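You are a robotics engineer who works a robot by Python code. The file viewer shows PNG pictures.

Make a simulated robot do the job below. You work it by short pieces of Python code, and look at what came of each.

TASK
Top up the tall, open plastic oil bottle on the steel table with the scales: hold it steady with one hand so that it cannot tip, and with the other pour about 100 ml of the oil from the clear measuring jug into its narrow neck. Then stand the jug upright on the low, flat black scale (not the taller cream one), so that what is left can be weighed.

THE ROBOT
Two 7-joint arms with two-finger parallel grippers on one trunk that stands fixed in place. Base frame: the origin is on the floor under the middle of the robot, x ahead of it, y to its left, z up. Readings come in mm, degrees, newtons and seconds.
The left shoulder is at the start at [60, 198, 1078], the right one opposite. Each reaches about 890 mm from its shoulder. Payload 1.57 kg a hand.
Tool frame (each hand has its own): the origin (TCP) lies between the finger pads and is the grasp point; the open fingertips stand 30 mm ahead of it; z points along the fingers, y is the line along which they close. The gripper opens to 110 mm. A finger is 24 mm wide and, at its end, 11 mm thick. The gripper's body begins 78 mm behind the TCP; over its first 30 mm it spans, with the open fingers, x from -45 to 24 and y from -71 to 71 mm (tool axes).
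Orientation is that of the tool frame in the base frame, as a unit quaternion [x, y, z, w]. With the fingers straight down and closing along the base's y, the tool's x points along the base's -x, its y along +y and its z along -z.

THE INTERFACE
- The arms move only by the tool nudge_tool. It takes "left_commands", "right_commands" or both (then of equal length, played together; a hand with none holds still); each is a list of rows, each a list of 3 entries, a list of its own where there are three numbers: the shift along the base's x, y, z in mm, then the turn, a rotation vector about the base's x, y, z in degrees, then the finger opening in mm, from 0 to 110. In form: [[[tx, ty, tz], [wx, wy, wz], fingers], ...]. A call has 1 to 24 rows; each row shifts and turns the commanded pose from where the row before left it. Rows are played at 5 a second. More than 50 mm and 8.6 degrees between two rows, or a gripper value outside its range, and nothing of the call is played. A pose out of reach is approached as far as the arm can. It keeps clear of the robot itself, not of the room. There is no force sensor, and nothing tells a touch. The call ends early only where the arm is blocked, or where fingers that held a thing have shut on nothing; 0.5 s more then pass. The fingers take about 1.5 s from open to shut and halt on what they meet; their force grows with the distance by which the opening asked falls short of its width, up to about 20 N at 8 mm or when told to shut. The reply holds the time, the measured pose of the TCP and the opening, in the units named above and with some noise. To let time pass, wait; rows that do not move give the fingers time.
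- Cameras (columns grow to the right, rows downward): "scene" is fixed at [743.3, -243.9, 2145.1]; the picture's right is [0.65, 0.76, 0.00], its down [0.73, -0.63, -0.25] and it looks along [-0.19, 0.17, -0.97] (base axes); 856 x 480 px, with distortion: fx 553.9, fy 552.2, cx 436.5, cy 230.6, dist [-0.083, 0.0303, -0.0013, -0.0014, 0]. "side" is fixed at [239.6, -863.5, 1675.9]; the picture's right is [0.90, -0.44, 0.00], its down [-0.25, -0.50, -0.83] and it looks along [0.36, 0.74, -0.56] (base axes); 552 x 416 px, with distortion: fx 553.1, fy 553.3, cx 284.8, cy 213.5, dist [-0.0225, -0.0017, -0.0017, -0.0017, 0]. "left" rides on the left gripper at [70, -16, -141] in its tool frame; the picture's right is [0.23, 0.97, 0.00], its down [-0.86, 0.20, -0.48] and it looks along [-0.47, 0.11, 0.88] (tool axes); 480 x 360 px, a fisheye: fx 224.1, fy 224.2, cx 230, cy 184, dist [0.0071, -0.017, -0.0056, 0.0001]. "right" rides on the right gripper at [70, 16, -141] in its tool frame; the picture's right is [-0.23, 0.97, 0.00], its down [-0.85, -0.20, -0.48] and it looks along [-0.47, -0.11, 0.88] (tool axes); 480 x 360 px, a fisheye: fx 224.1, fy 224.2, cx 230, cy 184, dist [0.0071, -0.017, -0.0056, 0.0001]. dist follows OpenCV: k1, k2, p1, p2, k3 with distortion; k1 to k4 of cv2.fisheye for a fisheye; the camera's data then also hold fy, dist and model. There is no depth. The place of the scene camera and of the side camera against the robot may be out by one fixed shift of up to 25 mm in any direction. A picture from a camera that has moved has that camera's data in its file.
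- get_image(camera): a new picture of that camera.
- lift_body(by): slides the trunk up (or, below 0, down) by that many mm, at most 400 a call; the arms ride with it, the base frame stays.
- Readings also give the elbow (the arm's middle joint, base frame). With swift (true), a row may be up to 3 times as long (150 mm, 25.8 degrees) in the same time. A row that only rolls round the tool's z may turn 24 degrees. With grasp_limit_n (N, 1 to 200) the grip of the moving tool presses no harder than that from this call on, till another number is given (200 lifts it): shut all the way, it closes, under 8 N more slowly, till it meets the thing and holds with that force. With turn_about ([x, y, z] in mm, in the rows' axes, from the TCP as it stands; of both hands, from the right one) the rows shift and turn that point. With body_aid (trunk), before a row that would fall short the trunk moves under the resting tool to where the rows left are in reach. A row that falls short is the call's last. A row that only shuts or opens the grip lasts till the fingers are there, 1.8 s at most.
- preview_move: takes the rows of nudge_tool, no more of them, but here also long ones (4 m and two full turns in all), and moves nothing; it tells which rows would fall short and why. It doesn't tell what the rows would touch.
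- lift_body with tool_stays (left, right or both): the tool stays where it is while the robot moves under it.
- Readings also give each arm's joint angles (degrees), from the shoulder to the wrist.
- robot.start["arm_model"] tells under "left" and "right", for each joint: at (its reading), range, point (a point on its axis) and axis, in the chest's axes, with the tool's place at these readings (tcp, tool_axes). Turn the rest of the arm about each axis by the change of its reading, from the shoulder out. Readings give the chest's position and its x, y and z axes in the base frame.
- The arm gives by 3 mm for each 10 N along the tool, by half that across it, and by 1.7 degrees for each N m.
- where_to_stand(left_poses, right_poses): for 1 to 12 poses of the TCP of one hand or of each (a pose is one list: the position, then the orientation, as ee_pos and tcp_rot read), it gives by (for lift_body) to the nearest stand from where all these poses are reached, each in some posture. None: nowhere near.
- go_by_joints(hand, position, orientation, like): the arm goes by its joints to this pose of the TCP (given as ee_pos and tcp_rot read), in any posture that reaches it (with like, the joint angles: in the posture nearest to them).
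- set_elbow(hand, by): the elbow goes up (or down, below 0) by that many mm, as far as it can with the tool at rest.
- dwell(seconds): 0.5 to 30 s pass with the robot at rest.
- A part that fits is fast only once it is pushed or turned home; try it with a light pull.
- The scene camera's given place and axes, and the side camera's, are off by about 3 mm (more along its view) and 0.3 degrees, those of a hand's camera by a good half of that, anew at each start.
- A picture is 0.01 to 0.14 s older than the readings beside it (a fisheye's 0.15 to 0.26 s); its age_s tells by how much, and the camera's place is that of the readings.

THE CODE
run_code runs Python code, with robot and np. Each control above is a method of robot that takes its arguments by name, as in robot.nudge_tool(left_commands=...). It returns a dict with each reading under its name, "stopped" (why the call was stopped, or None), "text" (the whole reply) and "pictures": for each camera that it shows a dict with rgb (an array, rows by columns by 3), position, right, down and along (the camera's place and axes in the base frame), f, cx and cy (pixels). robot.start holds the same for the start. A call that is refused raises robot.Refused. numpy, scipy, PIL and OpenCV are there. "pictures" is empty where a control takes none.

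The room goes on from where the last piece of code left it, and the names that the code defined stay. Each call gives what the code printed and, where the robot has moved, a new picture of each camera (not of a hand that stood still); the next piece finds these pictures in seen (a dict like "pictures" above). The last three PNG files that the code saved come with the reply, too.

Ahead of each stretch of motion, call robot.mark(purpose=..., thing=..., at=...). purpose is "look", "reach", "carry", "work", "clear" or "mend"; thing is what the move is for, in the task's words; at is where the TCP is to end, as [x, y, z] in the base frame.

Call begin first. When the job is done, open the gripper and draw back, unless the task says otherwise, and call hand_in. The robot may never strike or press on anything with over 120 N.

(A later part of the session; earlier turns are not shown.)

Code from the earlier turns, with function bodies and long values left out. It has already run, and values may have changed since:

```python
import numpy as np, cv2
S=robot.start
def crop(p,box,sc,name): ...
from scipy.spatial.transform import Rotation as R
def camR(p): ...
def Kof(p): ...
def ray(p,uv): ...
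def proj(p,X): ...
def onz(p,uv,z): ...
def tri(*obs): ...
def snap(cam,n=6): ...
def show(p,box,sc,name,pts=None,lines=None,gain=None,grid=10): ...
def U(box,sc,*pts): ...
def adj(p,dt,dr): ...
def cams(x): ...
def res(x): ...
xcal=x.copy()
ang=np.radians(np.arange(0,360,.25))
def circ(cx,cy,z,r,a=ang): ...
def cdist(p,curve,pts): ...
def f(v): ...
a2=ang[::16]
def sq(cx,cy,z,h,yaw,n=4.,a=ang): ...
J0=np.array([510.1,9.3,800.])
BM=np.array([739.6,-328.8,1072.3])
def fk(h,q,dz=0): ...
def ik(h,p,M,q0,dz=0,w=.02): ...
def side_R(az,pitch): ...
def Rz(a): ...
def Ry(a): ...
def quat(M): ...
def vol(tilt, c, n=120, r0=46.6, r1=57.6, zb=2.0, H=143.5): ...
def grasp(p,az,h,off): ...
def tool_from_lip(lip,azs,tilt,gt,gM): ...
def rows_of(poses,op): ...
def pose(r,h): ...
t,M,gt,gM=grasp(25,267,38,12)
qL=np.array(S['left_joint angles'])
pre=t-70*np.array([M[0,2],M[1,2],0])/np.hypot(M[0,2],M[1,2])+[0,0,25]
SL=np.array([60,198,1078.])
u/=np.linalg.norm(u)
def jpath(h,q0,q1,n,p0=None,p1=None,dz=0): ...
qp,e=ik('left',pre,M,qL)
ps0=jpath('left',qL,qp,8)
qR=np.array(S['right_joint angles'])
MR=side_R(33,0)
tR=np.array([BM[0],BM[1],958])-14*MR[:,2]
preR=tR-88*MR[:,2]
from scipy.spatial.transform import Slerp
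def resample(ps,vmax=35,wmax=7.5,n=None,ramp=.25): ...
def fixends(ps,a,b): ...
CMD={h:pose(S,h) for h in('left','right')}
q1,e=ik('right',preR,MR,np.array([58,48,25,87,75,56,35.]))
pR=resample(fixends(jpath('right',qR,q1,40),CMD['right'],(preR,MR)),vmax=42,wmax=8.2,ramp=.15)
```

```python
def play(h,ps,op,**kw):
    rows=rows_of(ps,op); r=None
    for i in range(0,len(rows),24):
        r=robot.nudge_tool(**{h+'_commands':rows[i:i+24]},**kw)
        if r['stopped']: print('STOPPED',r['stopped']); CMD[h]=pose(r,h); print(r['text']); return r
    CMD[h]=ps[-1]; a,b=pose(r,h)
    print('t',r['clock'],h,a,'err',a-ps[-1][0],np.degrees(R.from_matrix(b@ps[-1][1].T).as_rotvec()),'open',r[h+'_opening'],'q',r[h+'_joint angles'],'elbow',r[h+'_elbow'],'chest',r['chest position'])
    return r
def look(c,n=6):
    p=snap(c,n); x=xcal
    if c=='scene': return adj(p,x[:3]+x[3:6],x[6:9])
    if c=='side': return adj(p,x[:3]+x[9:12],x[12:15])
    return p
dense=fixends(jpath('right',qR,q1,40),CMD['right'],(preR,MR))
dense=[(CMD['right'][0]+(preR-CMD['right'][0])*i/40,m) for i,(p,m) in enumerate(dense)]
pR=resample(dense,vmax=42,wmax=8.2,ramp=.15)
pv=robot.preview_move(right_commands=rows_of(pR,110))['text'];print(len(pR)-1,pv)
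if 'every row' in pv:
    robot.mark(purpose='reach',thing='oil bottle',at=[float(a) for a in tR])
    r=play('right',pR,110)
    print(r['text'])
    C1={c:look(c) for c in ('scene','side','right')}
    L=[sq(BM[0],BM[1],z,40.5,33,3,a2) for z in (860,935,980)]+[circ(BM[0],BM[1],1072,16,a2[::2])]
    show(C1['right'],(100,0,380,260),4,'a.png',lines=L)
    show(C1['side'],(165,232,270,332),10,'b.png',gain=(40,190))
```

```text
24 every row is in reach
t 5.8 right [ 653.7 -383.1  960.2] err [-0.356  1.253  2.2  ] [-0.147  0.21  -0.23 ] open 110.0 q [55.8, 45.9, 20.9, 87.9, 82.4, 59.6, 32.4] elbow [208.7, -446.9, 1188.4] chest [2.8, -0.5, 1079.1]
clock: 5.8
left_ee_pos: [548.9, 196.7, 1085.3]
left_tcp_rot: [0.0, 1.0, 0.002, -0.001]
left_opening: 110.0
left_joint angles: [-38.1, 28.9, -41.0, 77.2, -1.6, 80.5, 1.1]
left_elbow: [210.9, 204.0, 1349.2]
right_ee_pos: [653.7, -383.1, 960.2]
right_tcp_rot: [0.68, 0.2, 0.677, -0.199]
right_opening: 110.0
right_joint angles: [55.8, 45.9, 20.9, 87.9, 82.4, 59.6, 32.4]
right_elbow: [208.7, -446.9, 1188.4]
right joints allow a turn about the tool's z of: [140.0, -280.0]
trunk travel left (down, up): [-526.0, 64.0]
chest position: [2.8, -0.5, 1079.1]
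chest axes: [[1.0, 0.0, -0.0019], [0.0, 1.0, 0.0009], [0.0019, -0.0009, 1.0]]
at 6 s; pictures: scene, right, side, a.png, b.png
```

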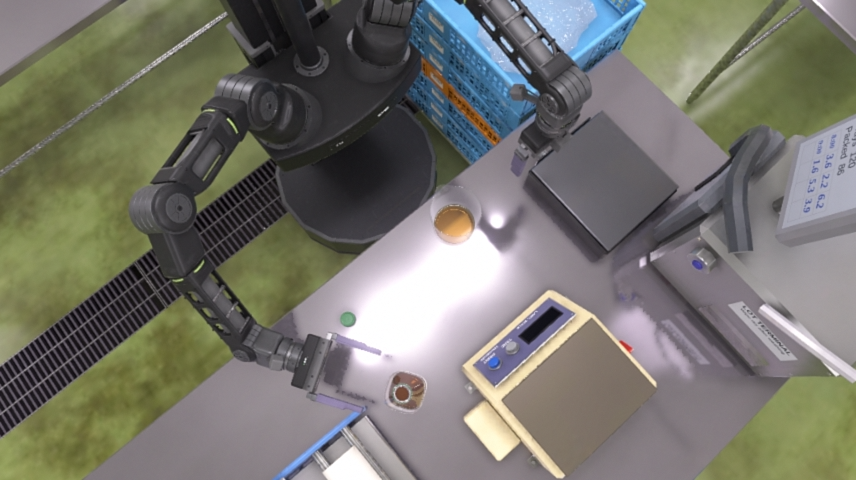

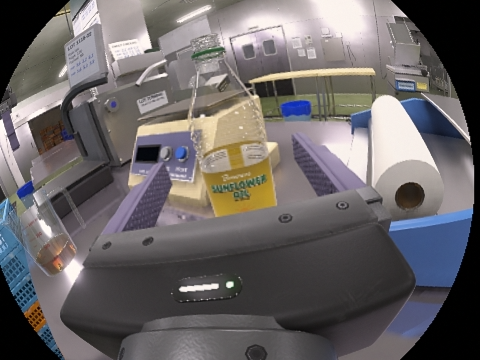

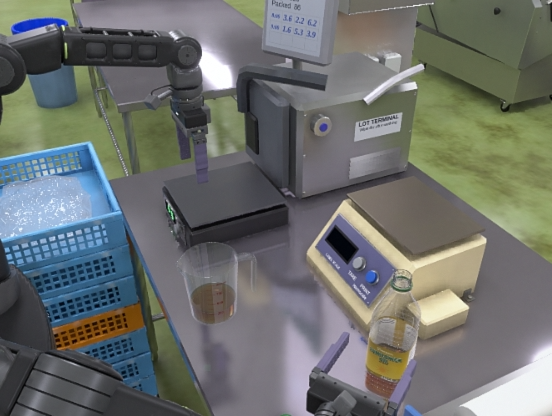

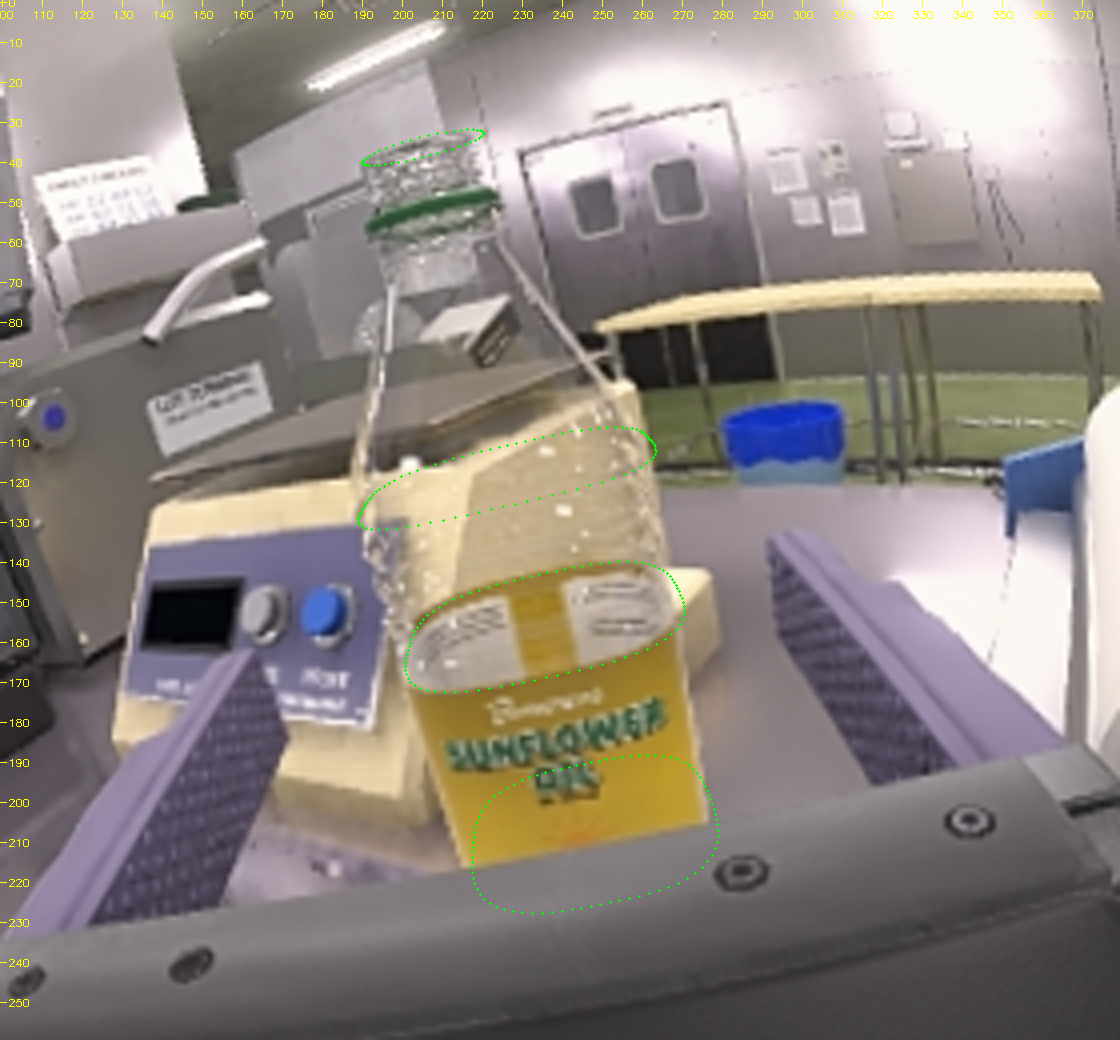

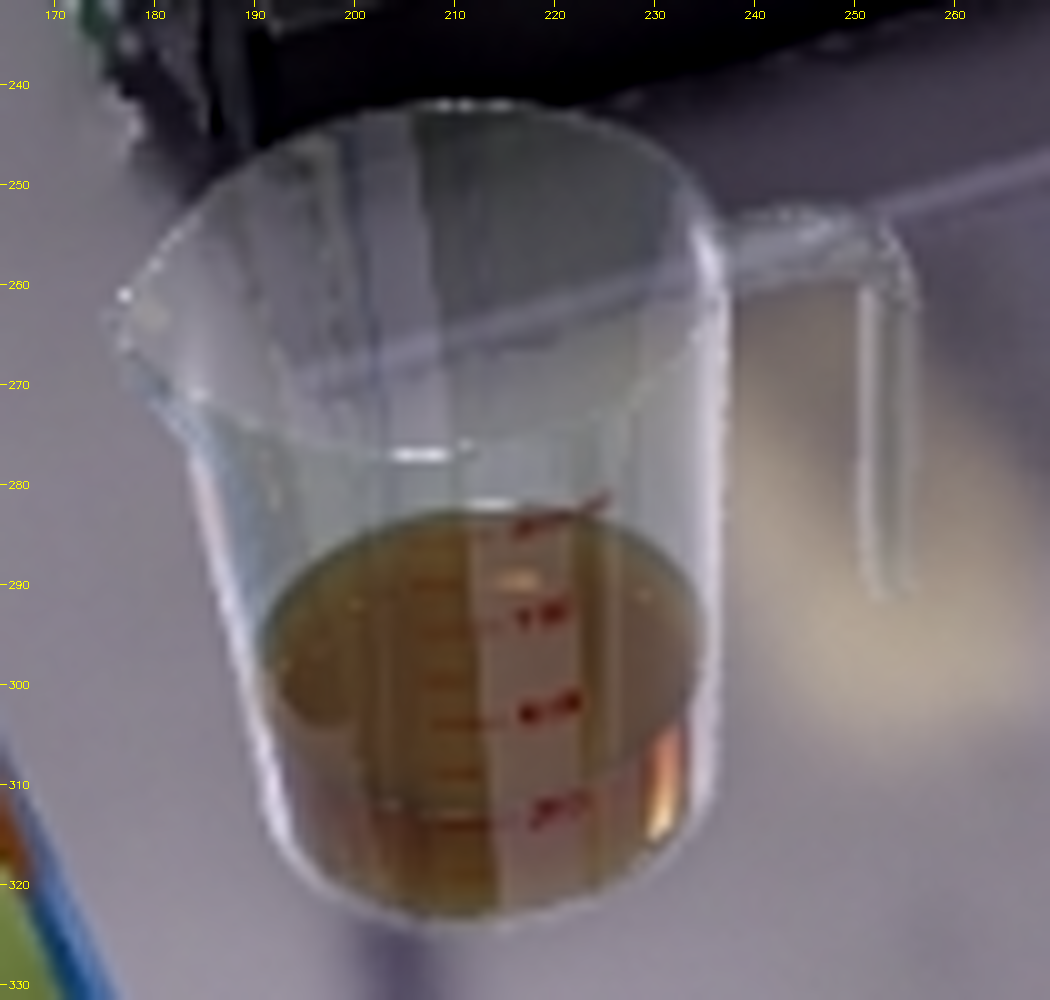

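```python
CMD['right']=pose(r,'right')
ps=resample([CMD['right'],(tR,MR)],vmax=20,ramp=.35)
robot.mark(purpose='reach',thing='oil bottle',at=[float(a) for a in tR])
n=len(ps)-1
r=play('right',ps+[ps[-1]],[110]*(n-2)+[105,100]+[0],grasp_limit_n=9)
C2={c:look(c) for c in ('scene','side','right')}
L=[sq(BM[0],BM[1],z,40.5,33,3,a2) for z in (860,935,980)]+[circ(BM[0],BM[1],1072,16,a2[::2])]
show(C2['right'],(100,0,380,260),4,'a.png',lines=L)
show(C2['side'],(325,260,435,416),7,'b.png',lines=L)
show(C2['scene'],(356,342,446,432),10,'c.png',lines=L[-1:])
```

```text
t 9.1 right [ 728.2 -338.3  956.3] err [ 0.341 -1.875 -1.7  ] [ 0.193 -0.365  0.282] open 78.7 q [46.7, 54.4, 22.3, 76.4, 83.4, 52.8, 34.9] elbow [254.6, -424.9, 1157.4] chest [2.9, -0.3, 1079.1]
at 9 s; pictures: scene, right, side, a.png, b.png, c.png
```

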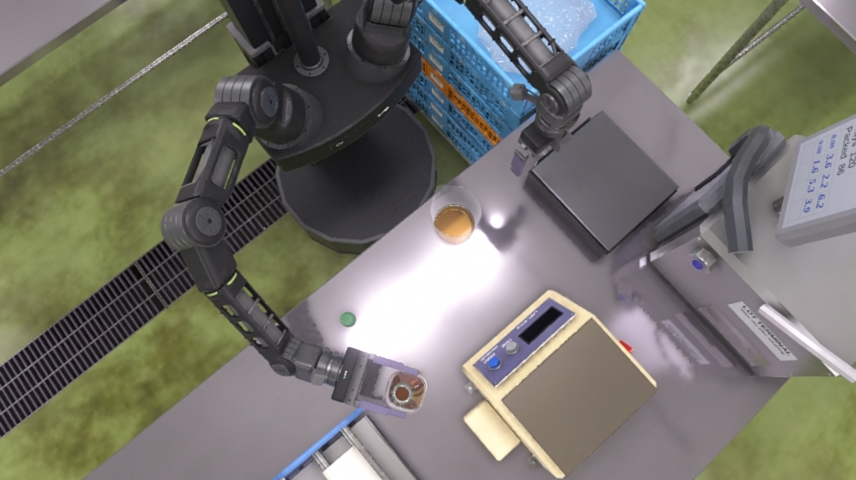

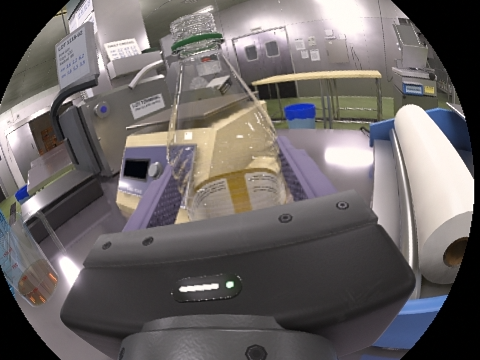

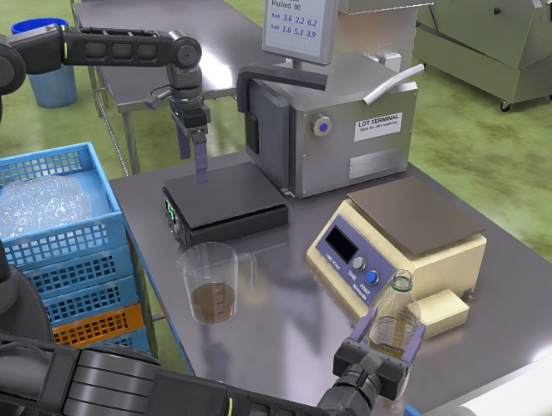

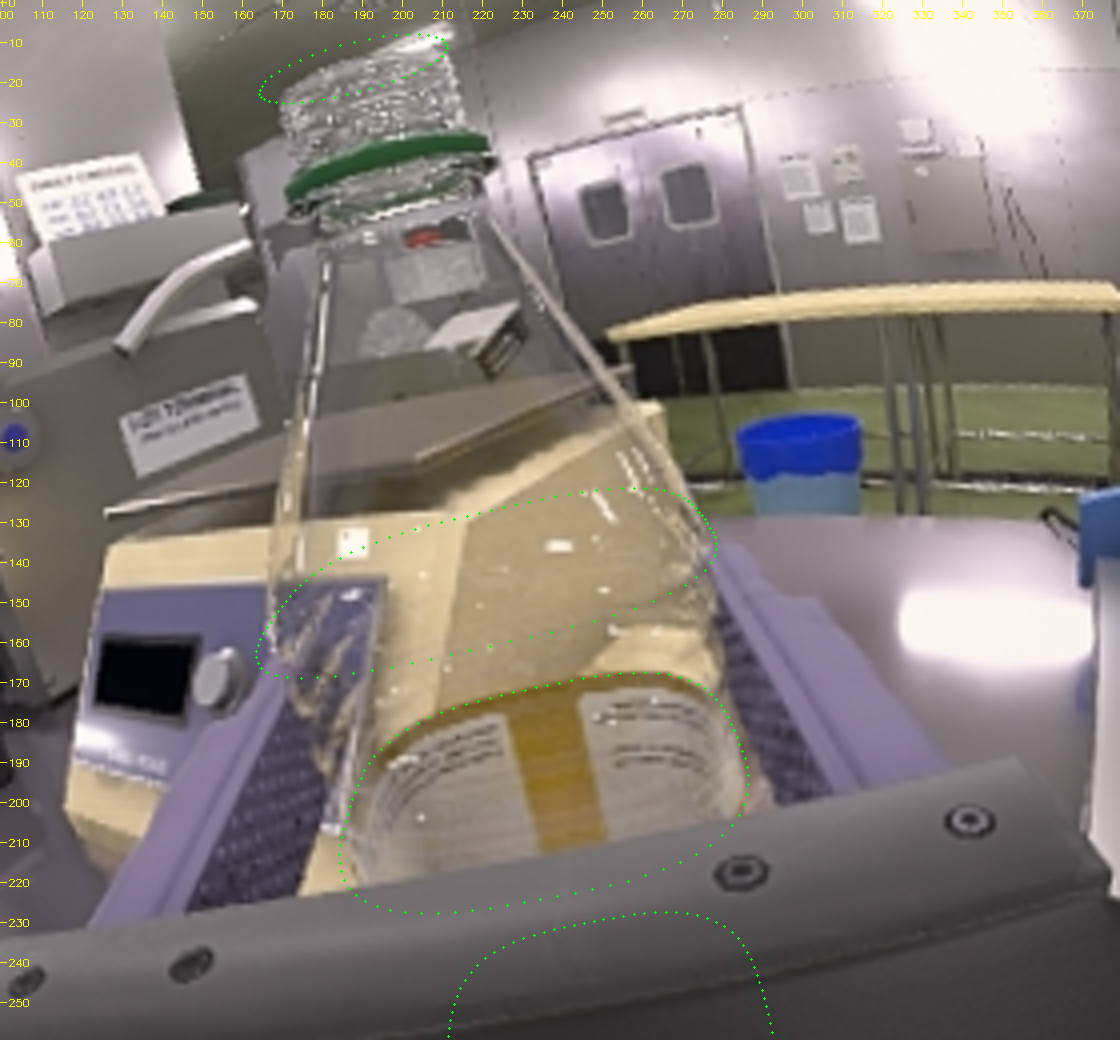

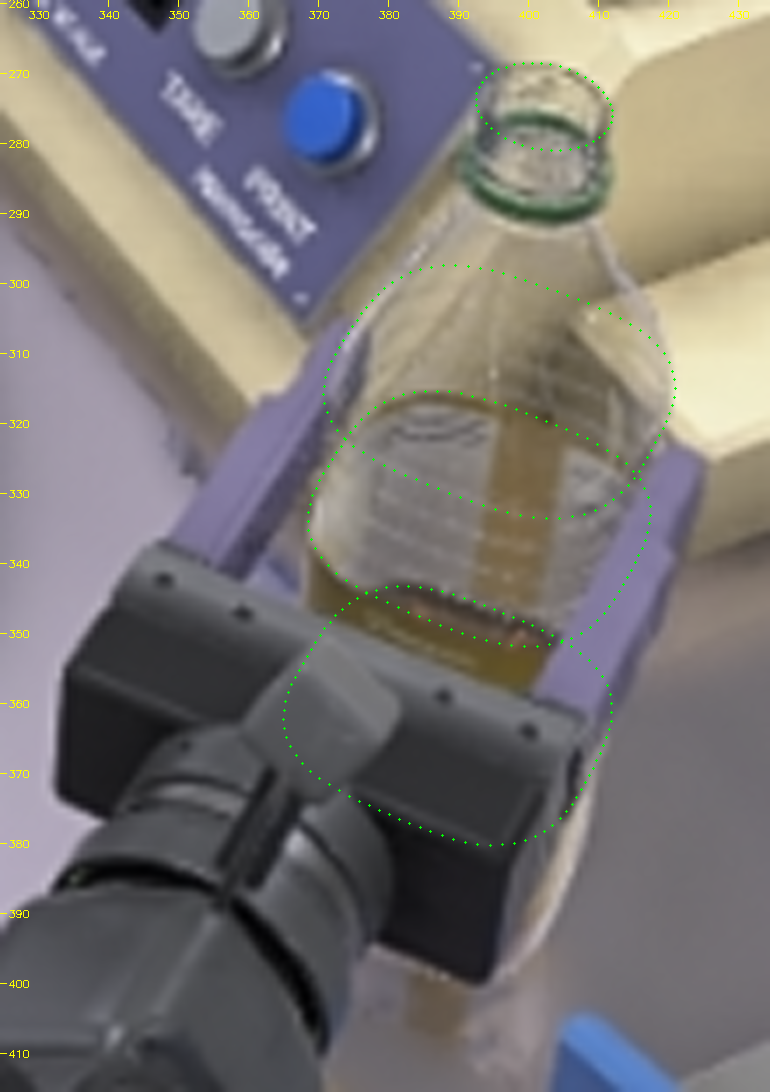

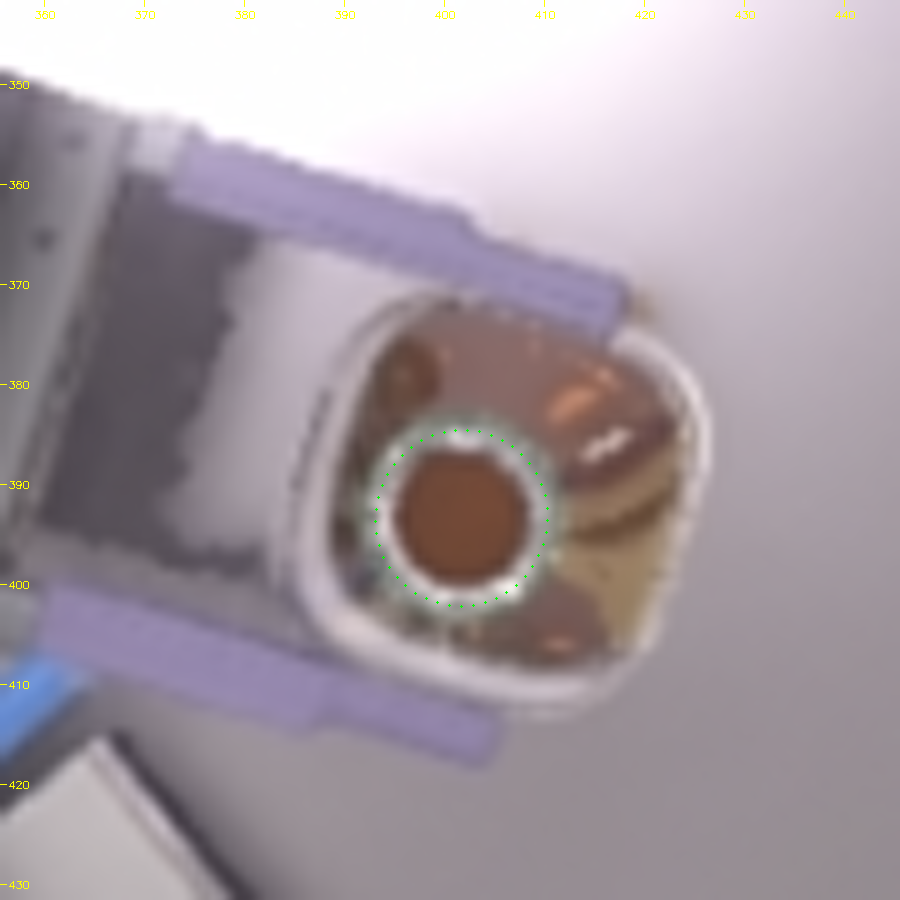

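```python
CMD['right']=pose(r,'right')
tG,MG,gt,gM=grasp(26,266,38,15)
hz=np.array([MG[0,2],MG[1,2],0]);hz/=np.linalg.norm(hz)
preL=tG-62*hz+[0,0,26]
def boxpts(x,y,z,s=8):
    g=np.meshgrid(*[np.linspace(a,b,max(2,int((b-a)/s)+1)) for a,b in (x,y,z)]);return np.stack([a.ravel() for a in g],1)
def cylpts(r,z0,z1): return np.concatenate([circ(0,0,z,r,ang[::60]) for z in np.arange(z0,z1+1,8)])
rng=np.random.default_rng(0);sp=rng.normal(size=(400,3));sp/=np.linalg.norm(sp,axis=1)[:,None]
HP={'fing':np.r_[boxpts((-12,12),(55,70),(-78,30)),boxpts((-12,12),(-70,-55),(-78,30))],
    'body':np.r_[boxpts((-26,26),(-73,73),(-135,-78)),boxpts((-52,-24),(-25,25),(-145,-90))],
    'cam':boxpts((50,98),(-38,38),(-175,-125)),'wrist':np.r_[cylpts(42,-243,-135),sp*52+[0,0,-243]]}
def dbox(X,lo,hi): return np.linalg.norm(np.maximum(np.maximum(np.array(lo)-X,X-np.array(hi)),0),axis=1).min()
def djug(X,J=J0):
    d=X-J;h=np.clip(d[:,2],0,144);return np.hypot(np.maximum(np.hypot(d[:,0],d[:,1])-(48.4+.079*h),0),d[:,2]-h).min()
def clear(p,m):
    W={k:v@m.T+p for k,v in HP.items()};A=np.concatenate(list(W.values()))
    return dict(scale=round(dbox(A,(520,222,800),(812,488,880))),table=round(A[:,2].min()-800),crate=round(dbox(A,(-200,350,0),(400,800,895))),
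      jugf=round(djug(W['fing']),1),jugb=round(djug(np.r_[W['body'],W['cam']])),handle=round(min(dbox(A,(596,-16,826),(614,10,936)),dbox(A,(565,-14,920),(614,12,938)))))
qp,e=ik('left',preL,MG,np.array([-10,53,-30,94,66,72,30.]));print(qp,e)
dense=fixends(jpath('left',qL,qp,40),CMD['left'],(preL,MG))
def bez(P,s):
    P=[np.array(p,float) for p in P]
    while len(P)>1: P=[a*(1-s)+b*s for a,b in zip(P[:-1],P[1:])]
    return P[0]
dense=[(bez([CMD['left'][0],[530,165,990],preL-38*hz+[0,0,35],preL],i/40),m) for i,(p,m) in enumerate(dense)]
pL=resample(dense,vmax=35,wmax=8,ramp=.2)
for p,m in pL+[((preL+tG)/2,MG),(tG,MG)]: print(p.round(),clear(p,m))
ps=pL[::2]+[pL[-1],(tG,MG),(tG+[0,0,100],MG)]+[tool_from_lip(BM+[0,0,8]-4*Rz(238)[:,0],238,tl,gt,gM) for tl in (50,58,70)]
print(len(pL)-1,robot.preview_move(left_commands=rows_of(ps,110))['text'])
print(robot.preview_move(left_commands=rows_of(pL,110))['text'])
```

```text
[ -6.516  52.303 -29.82   93.819  64.981  79.345  31.746] 0.0011799419767223988
[ 549.  197. 1086.] {'scale': 176, 'table': 255, 'crate': 227, 'jugf': np.float64(126.9), 'jugb': 226, 'handle': 164}
[ 549.  196. 1084.] {'scale': 174, 'table': 254, 'crate': 225, 'jugf': np.float64(125.5), 'jugb': 225, 'handle': 163}
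[ 547.  193. 1074.] {'scale': 161, 'table': 241, 'crate': 216, 'jugf': np.float64(116.9), 'jugb': 218, 'handle': 155}
[ 543.  186. 1055.] {'scale': 137, 'table': 217, 'crate': 200, 'jugf': np.float64(100.4), 'jugb': 204, 'handle': 139}
[ 539.  178. 1033.] {'scale': 110, 'table': 190, 'crate': 185, 'jugf': np.float64(81.7), 'jugb': 188, 'handle': 121}
[ 535.  169. 1012.] {'scale': 86, 'table': 166, 'crate': 177, 'jugf': np.float64(64.1), 'jugb': 171, 'handle': 104}
[532. 161. 992.] {'scale': 65, 'table': 144, 'crate': 176, 'jugf': np.float64(47.8), 'jugb': 155, 'handle': 89}
[529. 152. 974.] {'scale': 54, 'table': 124, 'crate': 179, 'jugf': np.float64(32.7), 'jugb': 141, 'handle': 76}
[526. 144. 957.] {'scale': 56, 'table': 107, 'crate': 178, 'jugf': np.float64(19.7), 'jugb': 127, 'handle': 64}
[524. 135. 941.] {'scale': 60, 'table': 92, 'crate': 171, 'jugf': np.float64(12.6), 'jugb': 114, 'handle': 54}
[522. 127. 926.] {'scale': 63, 'table': 79, 'crate': 163, 'jugf': np.float64(13.3), 'jugb': 103, 'handle': 49}
[520. 119. 913.] {'scale': 51, 'table': 68, 'crate': 153, 'jugf': np.float64(12.2), 'jugb': 94, 'handle': 45}
[519. 111. 901.] {'scale': 32, 'table': 60, 'crate': 142, 'jugf': np.float64(12.1), 'jugb': 87, 'handle': 44}
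[517. 102. 890.] {'scale': 19, 'table': 54, 'crate': 136, 'jugf': np.float64(12.8), 'jugb': 82, 'handle': 46}
[516.  95. 881.] {'scale': 11, 'table': 49, 'crate': 134, 'jugf': np.float64(14.1), 'jugb': 79, 'handle': 43}
[516.  88. 874.] {'scale': 6, 'table': 47, 'crate': 120, 'jugf': np.float64(15.4), 'jugb': 77, 'handle': 41}
[515.  85. 871.] {'scale': 1, 'table': 47, 'crate': 111, 'jugf': np.float64(16.1), 'jugb': 76, 'handle': 40}
[515.  85. 871.] {'scale': 1, 'table': 47, 'crate': 109, 'jugf': np.float64(16.2), 'jugb': 76, 'handle': 40}
[513.  54. 858.] {'scale': 12, 'table': 34, 'crate': 114, 'jugf': np.float64(3.6), 'jugb': 46, 'handle': 17}
[511.  23. 845.] {'scale': 14, 'table': 21, 'crate': 125, 'jugf': np.float64(2.5), 'jugb': 16, 'handle': 16}
17 every row is in reach
every row is in reach
at 9 s; pictures: scene, side
```

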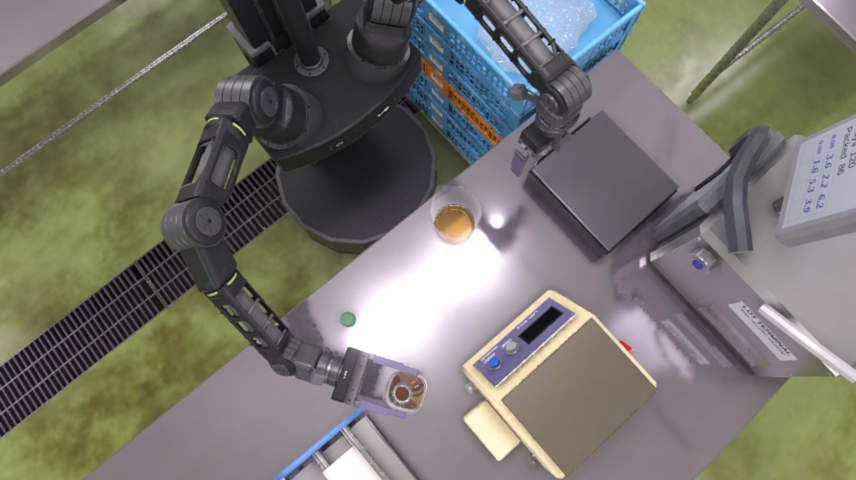

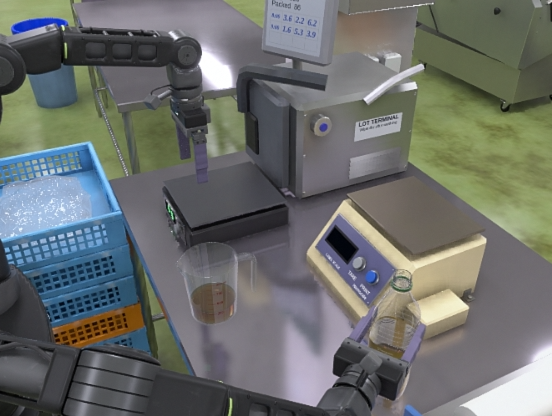

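```python
p_,m_=CMD['left']
def edges(x,y,z):
    X=boxpts(x,y,z,4);k=sum((np.isclose(X[:,i],b[0])|np.isclose(X[:,i],b[1])).astype(int) for i,b in enumerate((x,y,z)));return X[k>=2]
E=[edges((-52,-24),(-25,25),(-145,-90)),edges((-26,26),(-73,73),(-135,-78)),circ(0,0,-170,42,a2),circ(0,0,0,52,a2)[:,[0,2,1]]+[0,0,-243]]
show(C2['side'],(130,15,240,190),6,'a.png',lines=[e@m_.T+p_ for e in E],gain=(0,200))
tG,MG,gt,gM=grasp(27,268,38,15)
hz=np.array([MG[0,2],MG[1,2],0]);hz/=np.linalg.norm(hz)
preL=tG-54*hz+[0,0,36]
qp,e=ik('left',preL,MG,np.array([-14,53,-30,94,66,72,30.]));print(qp,e)
dense=fixends(jpath('left',qL,qp,40),CMD['left'],(preL,MG))
dense=[(bez([CMD['left'][0],[530,170,995],preL-38*hz+[0,0,35],preL],i/40),m) for i,(p,m) in enumerate(dense)]
pL=resample(dense,vmax=35,wmax=8,ramp=.2)
for p,m in pL[6:]+[(preL+(tG-preL)*s,MG) for s in (.2,.4,.6,.8,1)]: print(p.round(),clear(p,m))
for d in (0,-8):
    ps=pL[::2]+[pL[-1],(tG,MG),(tG+[0,0,100],MG)]+[tool_from_lip(BM+d*u+[0,0,8]-4*Rz(238)[:,0],238,tl,gt,gM) for tl in (50,58,70)]
    print(len(pL)-1,robot.preview_move(left_commands=rows_of(ps,110))['text'])
print(robot.preview_move(left_commands=rows_of(pL,110))['text'])
for azs in (232,238,244,250):
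    a,b=tool_from_lip(BM+[0,0,8]-4*Rz(azs)[:,0],azs,62,gt,gM);print(azs,np.linalg.norm(a-243*b[:,2]-SL))
```

```text
[ -9.661  49.648 -31.459  97.793  66.834  77.127  32.128] 0.0005954966526529307
[531. 161. 997.] {'scale': 70, 'table': 148, 'crate': 177, 'jugf': np.float64(53.0), 'jugb': 161, 'handle': 92}
[527. 151. 980.] {'scale': 60, 'table': 129, 'crate': 180, 'jugf': np.float64(38.4), 'jugb': 146, 'handle': 78}
[524. 142. 964.] {'scale': 62, 'table': 113, 'crate': 180, 'jugf': np.float64(24.7), 'jugb': 132, 'handle': 65}
[522. 132. 949.] {'scale': 69, 'table': 99, 'crate': 173, 'jugf': np.float64(12.9), 'jugb': 119, 'handle': 54}
[519. 123. 935.] {'scale': 73, 'table': 87, 'crate': 165, 'jugf': np.float64(8.7), 'jugb': 106, 'handle': 45}
[517. 113. 922.] {'scale': 60, 'table': 77, 'crate': 156, 'jugf': np.float64(6.9), 'jugb': 95, 'handle': 40}
[515. 104. 911.] {'scale': 43, 'table': 69, 'crate': 146, 'jugf': np.float64(6.3), 'jugb': 85, 'handle': 37}
[514.  95. 900.] {'scale': 32, 'table': 63, 'crate': 141, 'jugf': np.float64(6.8), 'jugb': 78, 'handle': 37}
[513.  87. 891.] {'scale': 25, 'table': 59, 'crate': 140, 'jugf': np.float64(8.2), 'jugb': 71, 'handle': 39}
[513.  80. 884.] {'scale': 20, 'table': 57, 'crate': 122, 'jugf': np.float64(9.7), 'jugb': 67, 'handle': 36}
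[512.  77. 881.] {'scale': 16, 'table': 57, 'crate': 114, 'jugf': np.float64(10.6), 'jugb': 66, 'handle': 35}
[512.  77. 881.] {'scale': 15, 'table': 56, 'crate': 112, 'jugf': np.float64(10.7), 'jugb': 66, 'handle': 35}
[512.  66. 874.] {'scale': 14, 'table': 49, 'crate': 112, 'jugf': np.float64(6.2), 'jugb': 55, 'handle': 26}
[512.  55. 866.] {'scale': 16, 'table': 42, 'crate': 113, 'jugf': np.float64(3.2), 'jugb': 45, 'handle': 19}
[511.  44. 859.] {'scale': 21, 'table': 35, 'crate': 116, 'jugf': np.float64(2.2), 'jugb': 35, 'handle': 16}
[511.  33. 852.] {'scale': 19, 'table': 28, 'crate': 118, 'jugf': np.float64(2.4), 'jugb': 25, 'handle': 16}
[511.  23. 845.] {'scale': 17, 'table': 20, 'crate': 121, 'jugf': np.float64(2.5), 'jugb': 14, 'handle': 16}
17 every row is in reach
17 every row is in reach
every row is in reach
232 633.3848429986348
238 632.840147936539
244 635.6960060721142
250 641.8761138401561
at 9 s; pictures: scene, side, a.png
```

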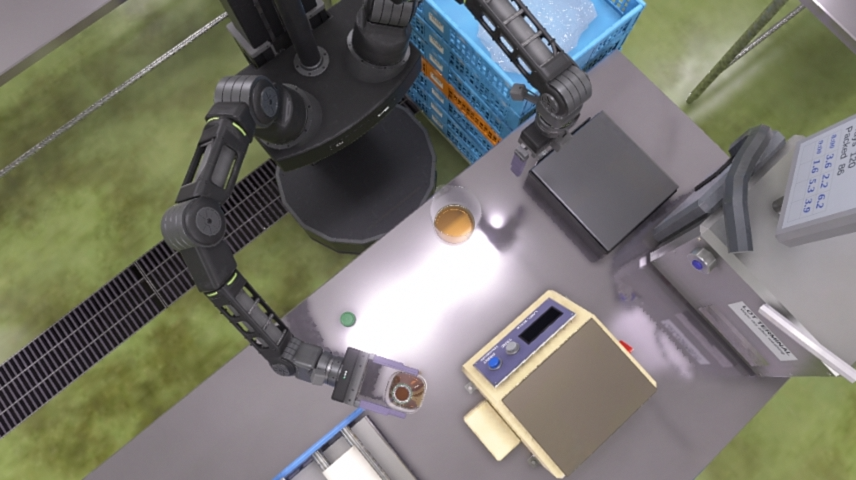

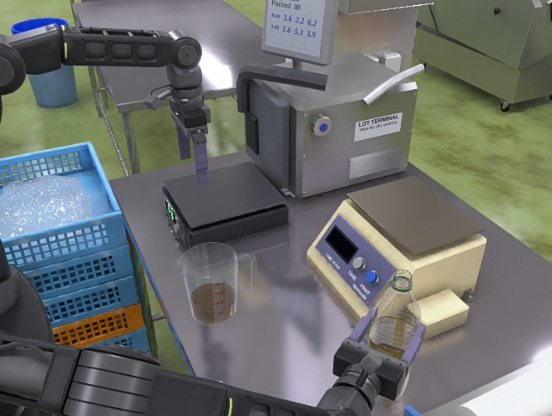

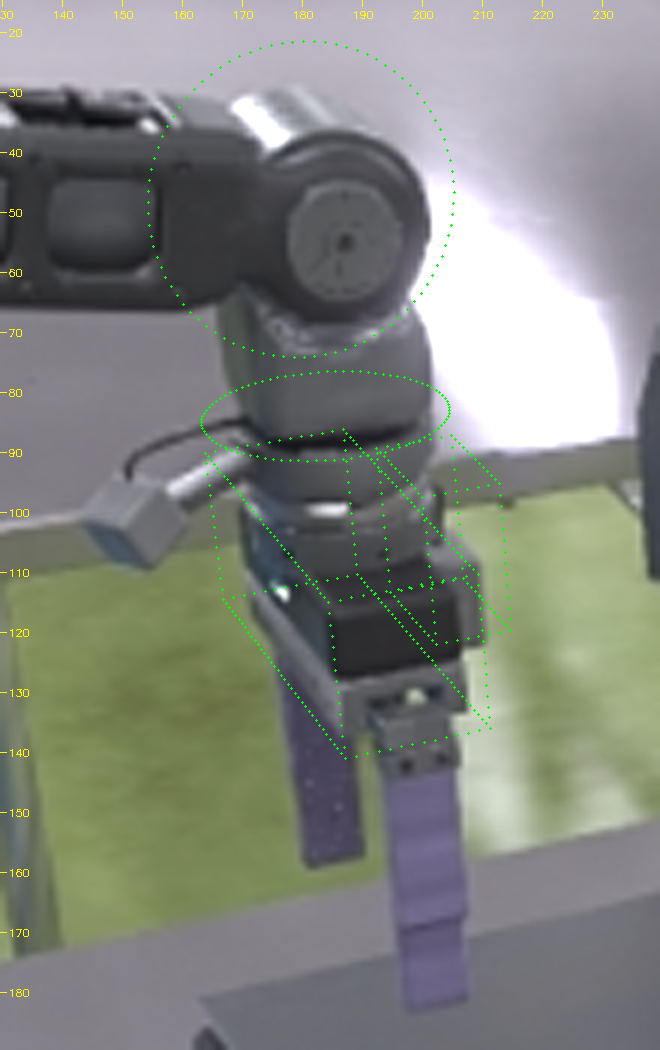

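```python
tG,MG,gt,gM=grasp(25.5,267,38,15)
hz=np.array([MG[0,2],MG[1,2],0]);hz/=np.linalg.norm(hz)
preL=tG-60*hz+[0,0,39]
qp,e=ik('left',preL,MG,np.array([-14,53,-30,94,66,72,30.]));print(qp,e)
dense=fixends(jpath('left',qL,qp,40),CMD['left'],(preL,MG))
dense=[(bez([CMD['left'][0],[530,178,1005],preL-45*hz+[0,0,35],preL],i/40),m) for i,(p,m) in enumerate(dense)]
pL=resample(dense,vmax=35,wmax=7.5,ramp=.2)
cl=[clear(p,m) for p,m in pL]; mn={k:min(c[k] for c in cl) for k in cl[0]};print(mn,clear(tG,MG))
pv=robot.preview_move(left_commands=rows_of(pL+[(tG,MG)],110))['text'];print(pv)
if 'every row' in pv and mn['jugf']>10 and mn['scale']>9:
    robot.mark(purpose='reach',thing='measuring jug',at=[float(a) for a in tG])
    r=play('left',pL,110)
    C3={c:look(c) for c in ('scene','side','left')}
    L=[circ(J0[0],J0[1],800+h,48.4+.079*h,a2) for h in (0,37,90,143.5)]
    show(C3['left'],(100,0,380,260),4,'a.png',lines=L)
    show(C3['side'],(120,130,300,340),5,'b.png')
```

```text
[ -8.158  50.519 -31.182  95.781  66.188  79.708  32.053] 0.0009932815126655272
{'scale': 11, 'table': 60, 'crate': 112, 'jugf': np.float64(12.6), 'jugb': 73, 'handle': 39} {'scale': 12, 'table': 21, 'crate': 120, 'jugf': np.float64(2.5), 'jugb': 16, 'handle': 16}
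left hand would fall short: row 3, 4, 5, 6, 7 (row 3: joint 6 at its end (1 is at the shoulder); short by 12.0 mm and 4.0 degrees; another posture of the arm reaches the last pose; with body_aid the robot looks for a place from which the rows are in reach)
at 9 s; pictures: scene, side
```

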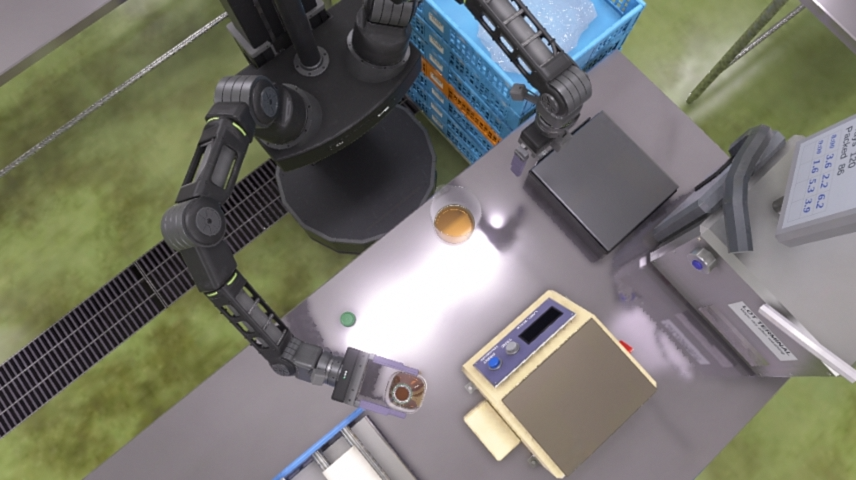

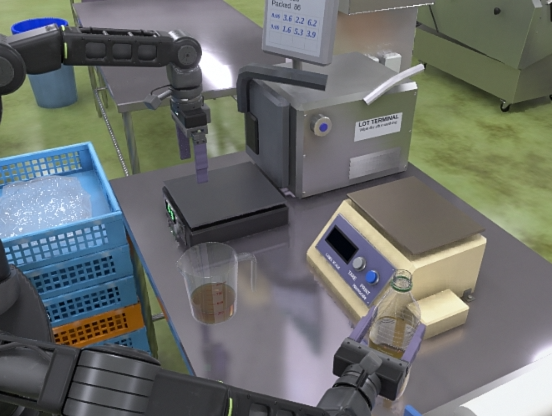

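```python
dense=[fk('left',qL+(qp-qL)*s+np.array([0,0,0,0,0,-7,0])*np.sin(np.pi*s))[:2] for s in np.linspace(0,1,41)]
dense=fixends(dense,CMD['left'],(preL,MG))
dense=[(bez([CMD['left'][0],[528,175,1000],preL-45*hz+[0,0,35],preL],i/40),m) for i,(p,m) in enumerate(dense)]
pL=resample(dense,vmax=35,wmax=7.5,ramp=.2)
q=qL.copy()
for p,m in pL: q,e=ik('left',p,m,q); print(q.round(),round(e,1))
cl=[clear(p,m) for p,m in pL]; mn={k:min(c[k] for c in cl) for k in cl[0]};print(mn)
pv=robot.preview_move(left_commands=rows_of(pL+[(tG,MG)],110))['text'];print(pv)
if 'every row' in pv and mn['jugf']>10 and mn['scale']>9:
    robot.mark(purpose='reach',thing='measuring jug',at=[float(a) for a in tG])
    r=play('left',pL,110)
    C3={c:look(c) for c in ('scene','side','left')}
    L=[circ(J0[0],J0[1],800+h,48.4+.079*h,a2) for h in (0,37,90,143.5)]
    show(C3['left'],(100,0,380,260),4,'a.png',lines=L)
    show(C3['side'],(120,130,300,340),5,'b.png')
```

```text
[-40.  30. -44.  77.  -0.  80.   0.] 1.2
[-39.  30. -43.  77.   0.  80.   0.] 1.0
[-38.  30. -43.  78.   2.  80.   1.] 0.0
[-36.  30. -43.  80.   6.  79.   3.] 0.0
[-34.  31. -42.  82.  11.  78.   5.] 0.0
[-32.  32. -41.  84.  16.  76.   8.] 0.0
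[-29.  33. -41.  85.  20.  76.  10.] 0.0
[-27.  34. -40.  87.  25.  75.  12.] 0.0
[-25.  36. -39.  88.  30.  75.  14.] 0.0
[-22.  38. -38.  89.  34.  75.  17.] 0.0
[-20.  39. -37.  90.  39.  76.  19.] 0.0
[-18.  41. -36.  90.  43.  76.  21.] 0.0
[-15.  43. -35.  91.  47.  77.  24.] 0.0
[-13.  45. -34.  92.  51.  77.  26.] 0.0
[-11.  47. -33.  93.  56.  78.  28.] 0.0
[ -9.  48. -31.  94.  60.  78.  30.] 0.0
[ -8.  49. -30.  95.  63.  79.  32.] 0.0
[ -7.  50. -29.  96.  65.  79.  32.] 0.0
[ -7.  50. -29.  96.  65.  79.  33.] 0.0
{'scale': 11, 'table': 60, 'crate': 112, 'jugf': np.float64(13.9), 'jugb': 73, 'handle': 39}
every row is in reach
t 13.8 left [513.4  85.4 883.4] err [-0.549  2.662 -0.058] [ 0.049  0.26  -0.231] open 110.0 q [4.7, 46.1, -14.3, 96.3, 55.4, 71.5, 36.7] elbow [306.7, 288.4, 1247.9] chest [3.1, -0.1, 1079.6]
at 14 s; pictures: scene, right, left, side, a.png, b.png
```

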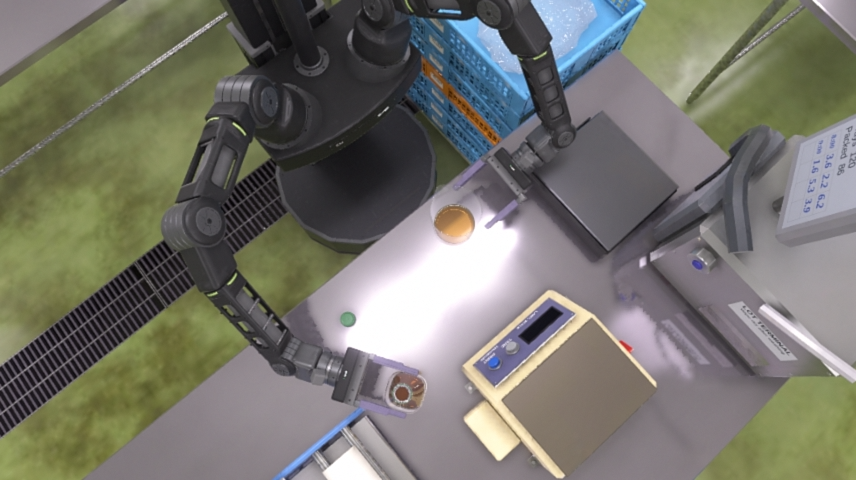

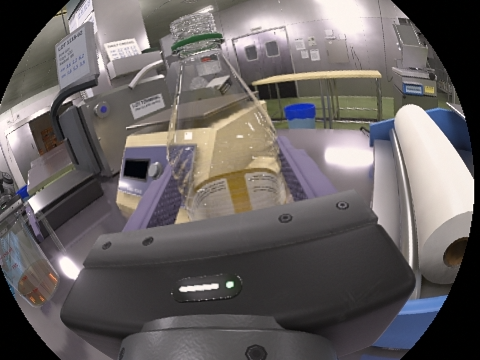

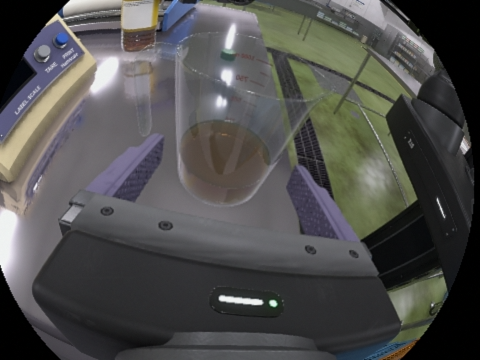

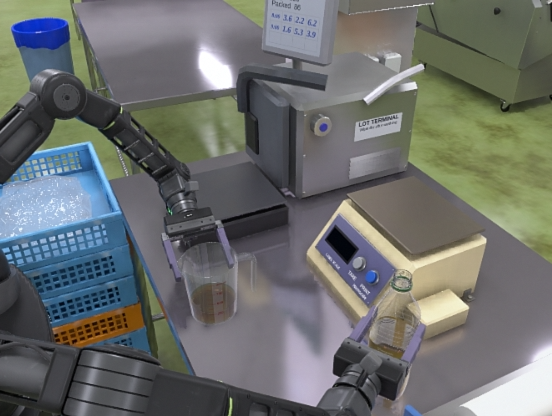

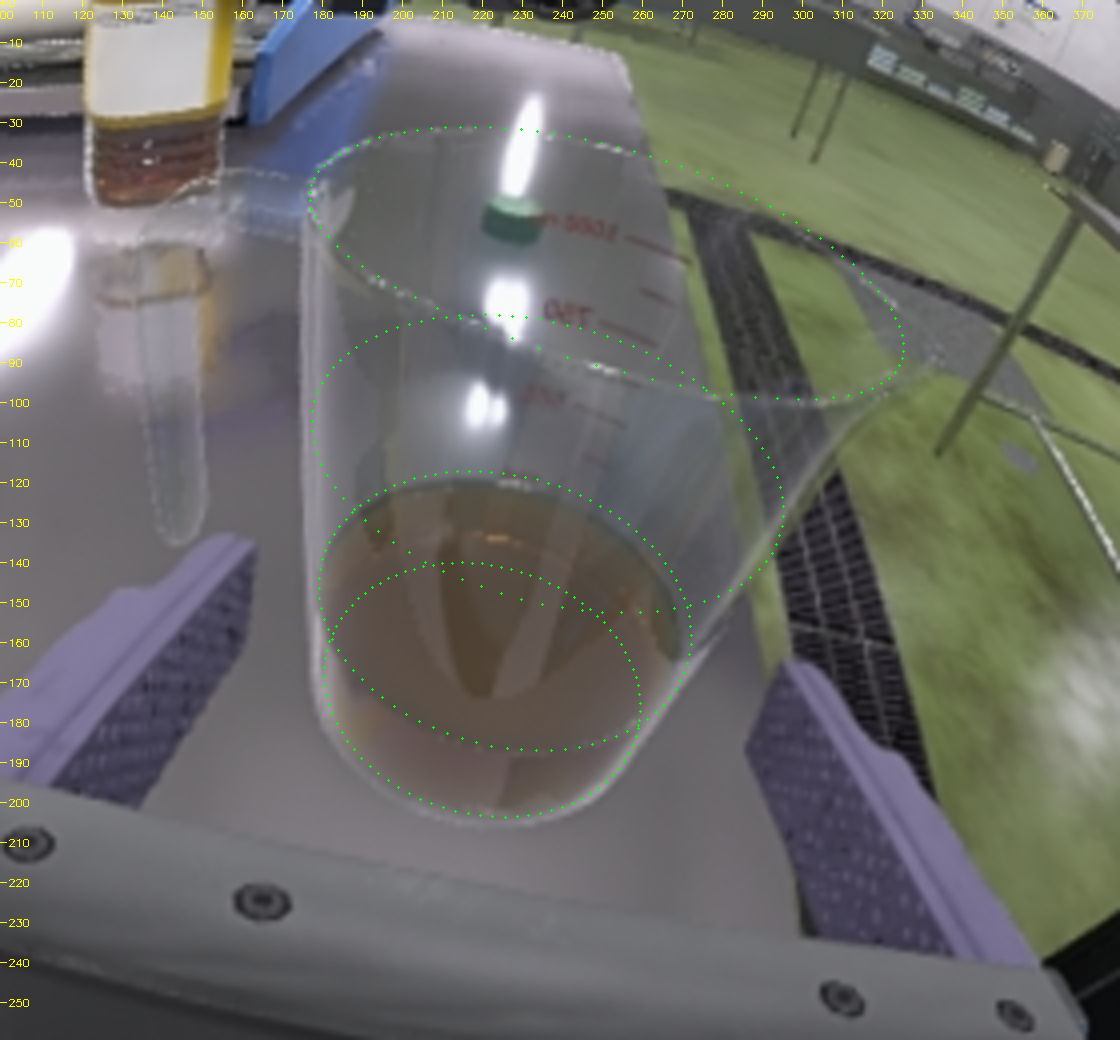

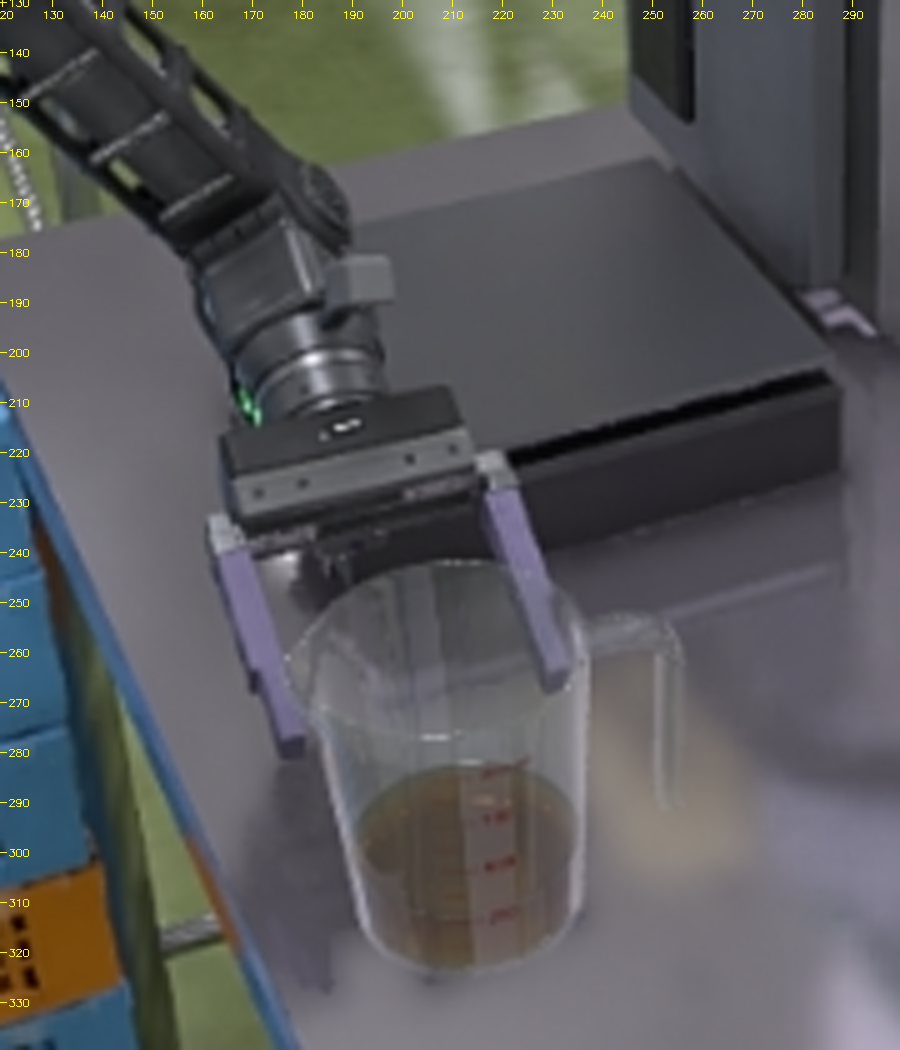

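```python
C3['left']=look('left',16)
show(C3['left'],(165,100,305,215),8,'a.png',gain=(50,170))
show(C3['left'],(220,25,350,140),8,'b.png',gain=(50,170))
g=C3['left']['f32'].mean(2)
for y in (70,90,110,130,150,165): print(y,g[y,170:184].round())
for y,x0 in ((130,292),(150,275),(160,268),(170,261),(180,253)): print(y,x0,g[y,x0:x0+14].round())
g=C1['side']['f32'].mean(2)
for y in (285,295,305): print(y,g[y,180:194].round(),g[y,230:241].round())
```

```text
70 [100. 100. 100.  99. 102. 139. 145. 135. 137. 146. 139. 128. 122. 118.]
90 [ 87.  87.  86.  85.  95. 122. 146. 132. 141. 140. 133. 124. 118. 113.]
110 [100. 100.  99.  98.  98. 118. 150. 140. 144. 143. 137. 130. 123. 119.]
130 [101. 101. 101. 100.  99. 107. 142. 143. 144. 144. 139. 131. 124. 120.]
150 [ 99.  99.  99.  99.  97.  97. 118. 142. 141. 128. 118. 110. 103.  96.]
165 [101. 101. 101. 100. 101.  99.  99. 120. 151. 164. 136. 139. 142. 131.]
130 292 [101. 111. 116. 109.  87.  77.  77.  77.  66.  49.  52.  58.  60.  54.]
150 275 [ 87.  89.  92.  96. 104. 114. 120. 105.  82.  75.  77.  80.  85.  97.]
160 268 [ 75.  78.  89. 101. 103. 108. 103.  92.  89. 101.  99.  90.  81.  80.]
170 261 [ 92.  96. 102. 107. 112. 117. 123. 136. 143. 139. 123. 100.  94.  95.]
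180 253 [ 90.  92.  93.  97. 110. 126. 121. 124. 132. 142. 146. 126. 107.  99.]
285 [119. 119. 118. 118. 118. 140. 154. 138. 120. 116. 113. 110. 109. 111.] [123. 127. 131. 131. 140. 153. 162. 133. 130. 132. 132.]
295 [119. 120. 120. 119. 120. 119. 117. 122. 160. 152. 121.  95.  86.  79.] [ 88.  91.  95. 102. 113. 131. 150. 128. 123. 125. 127.]
305 [121. 121. 122. 122. 121. 120. 120. 120. 119. 126. 149. 157. 116.  96.] [ 86. 103. 111. 101. 140. 151. 135. 119. 118. 119. 120.]
at 14 s; pictures: a.png, b.png
```

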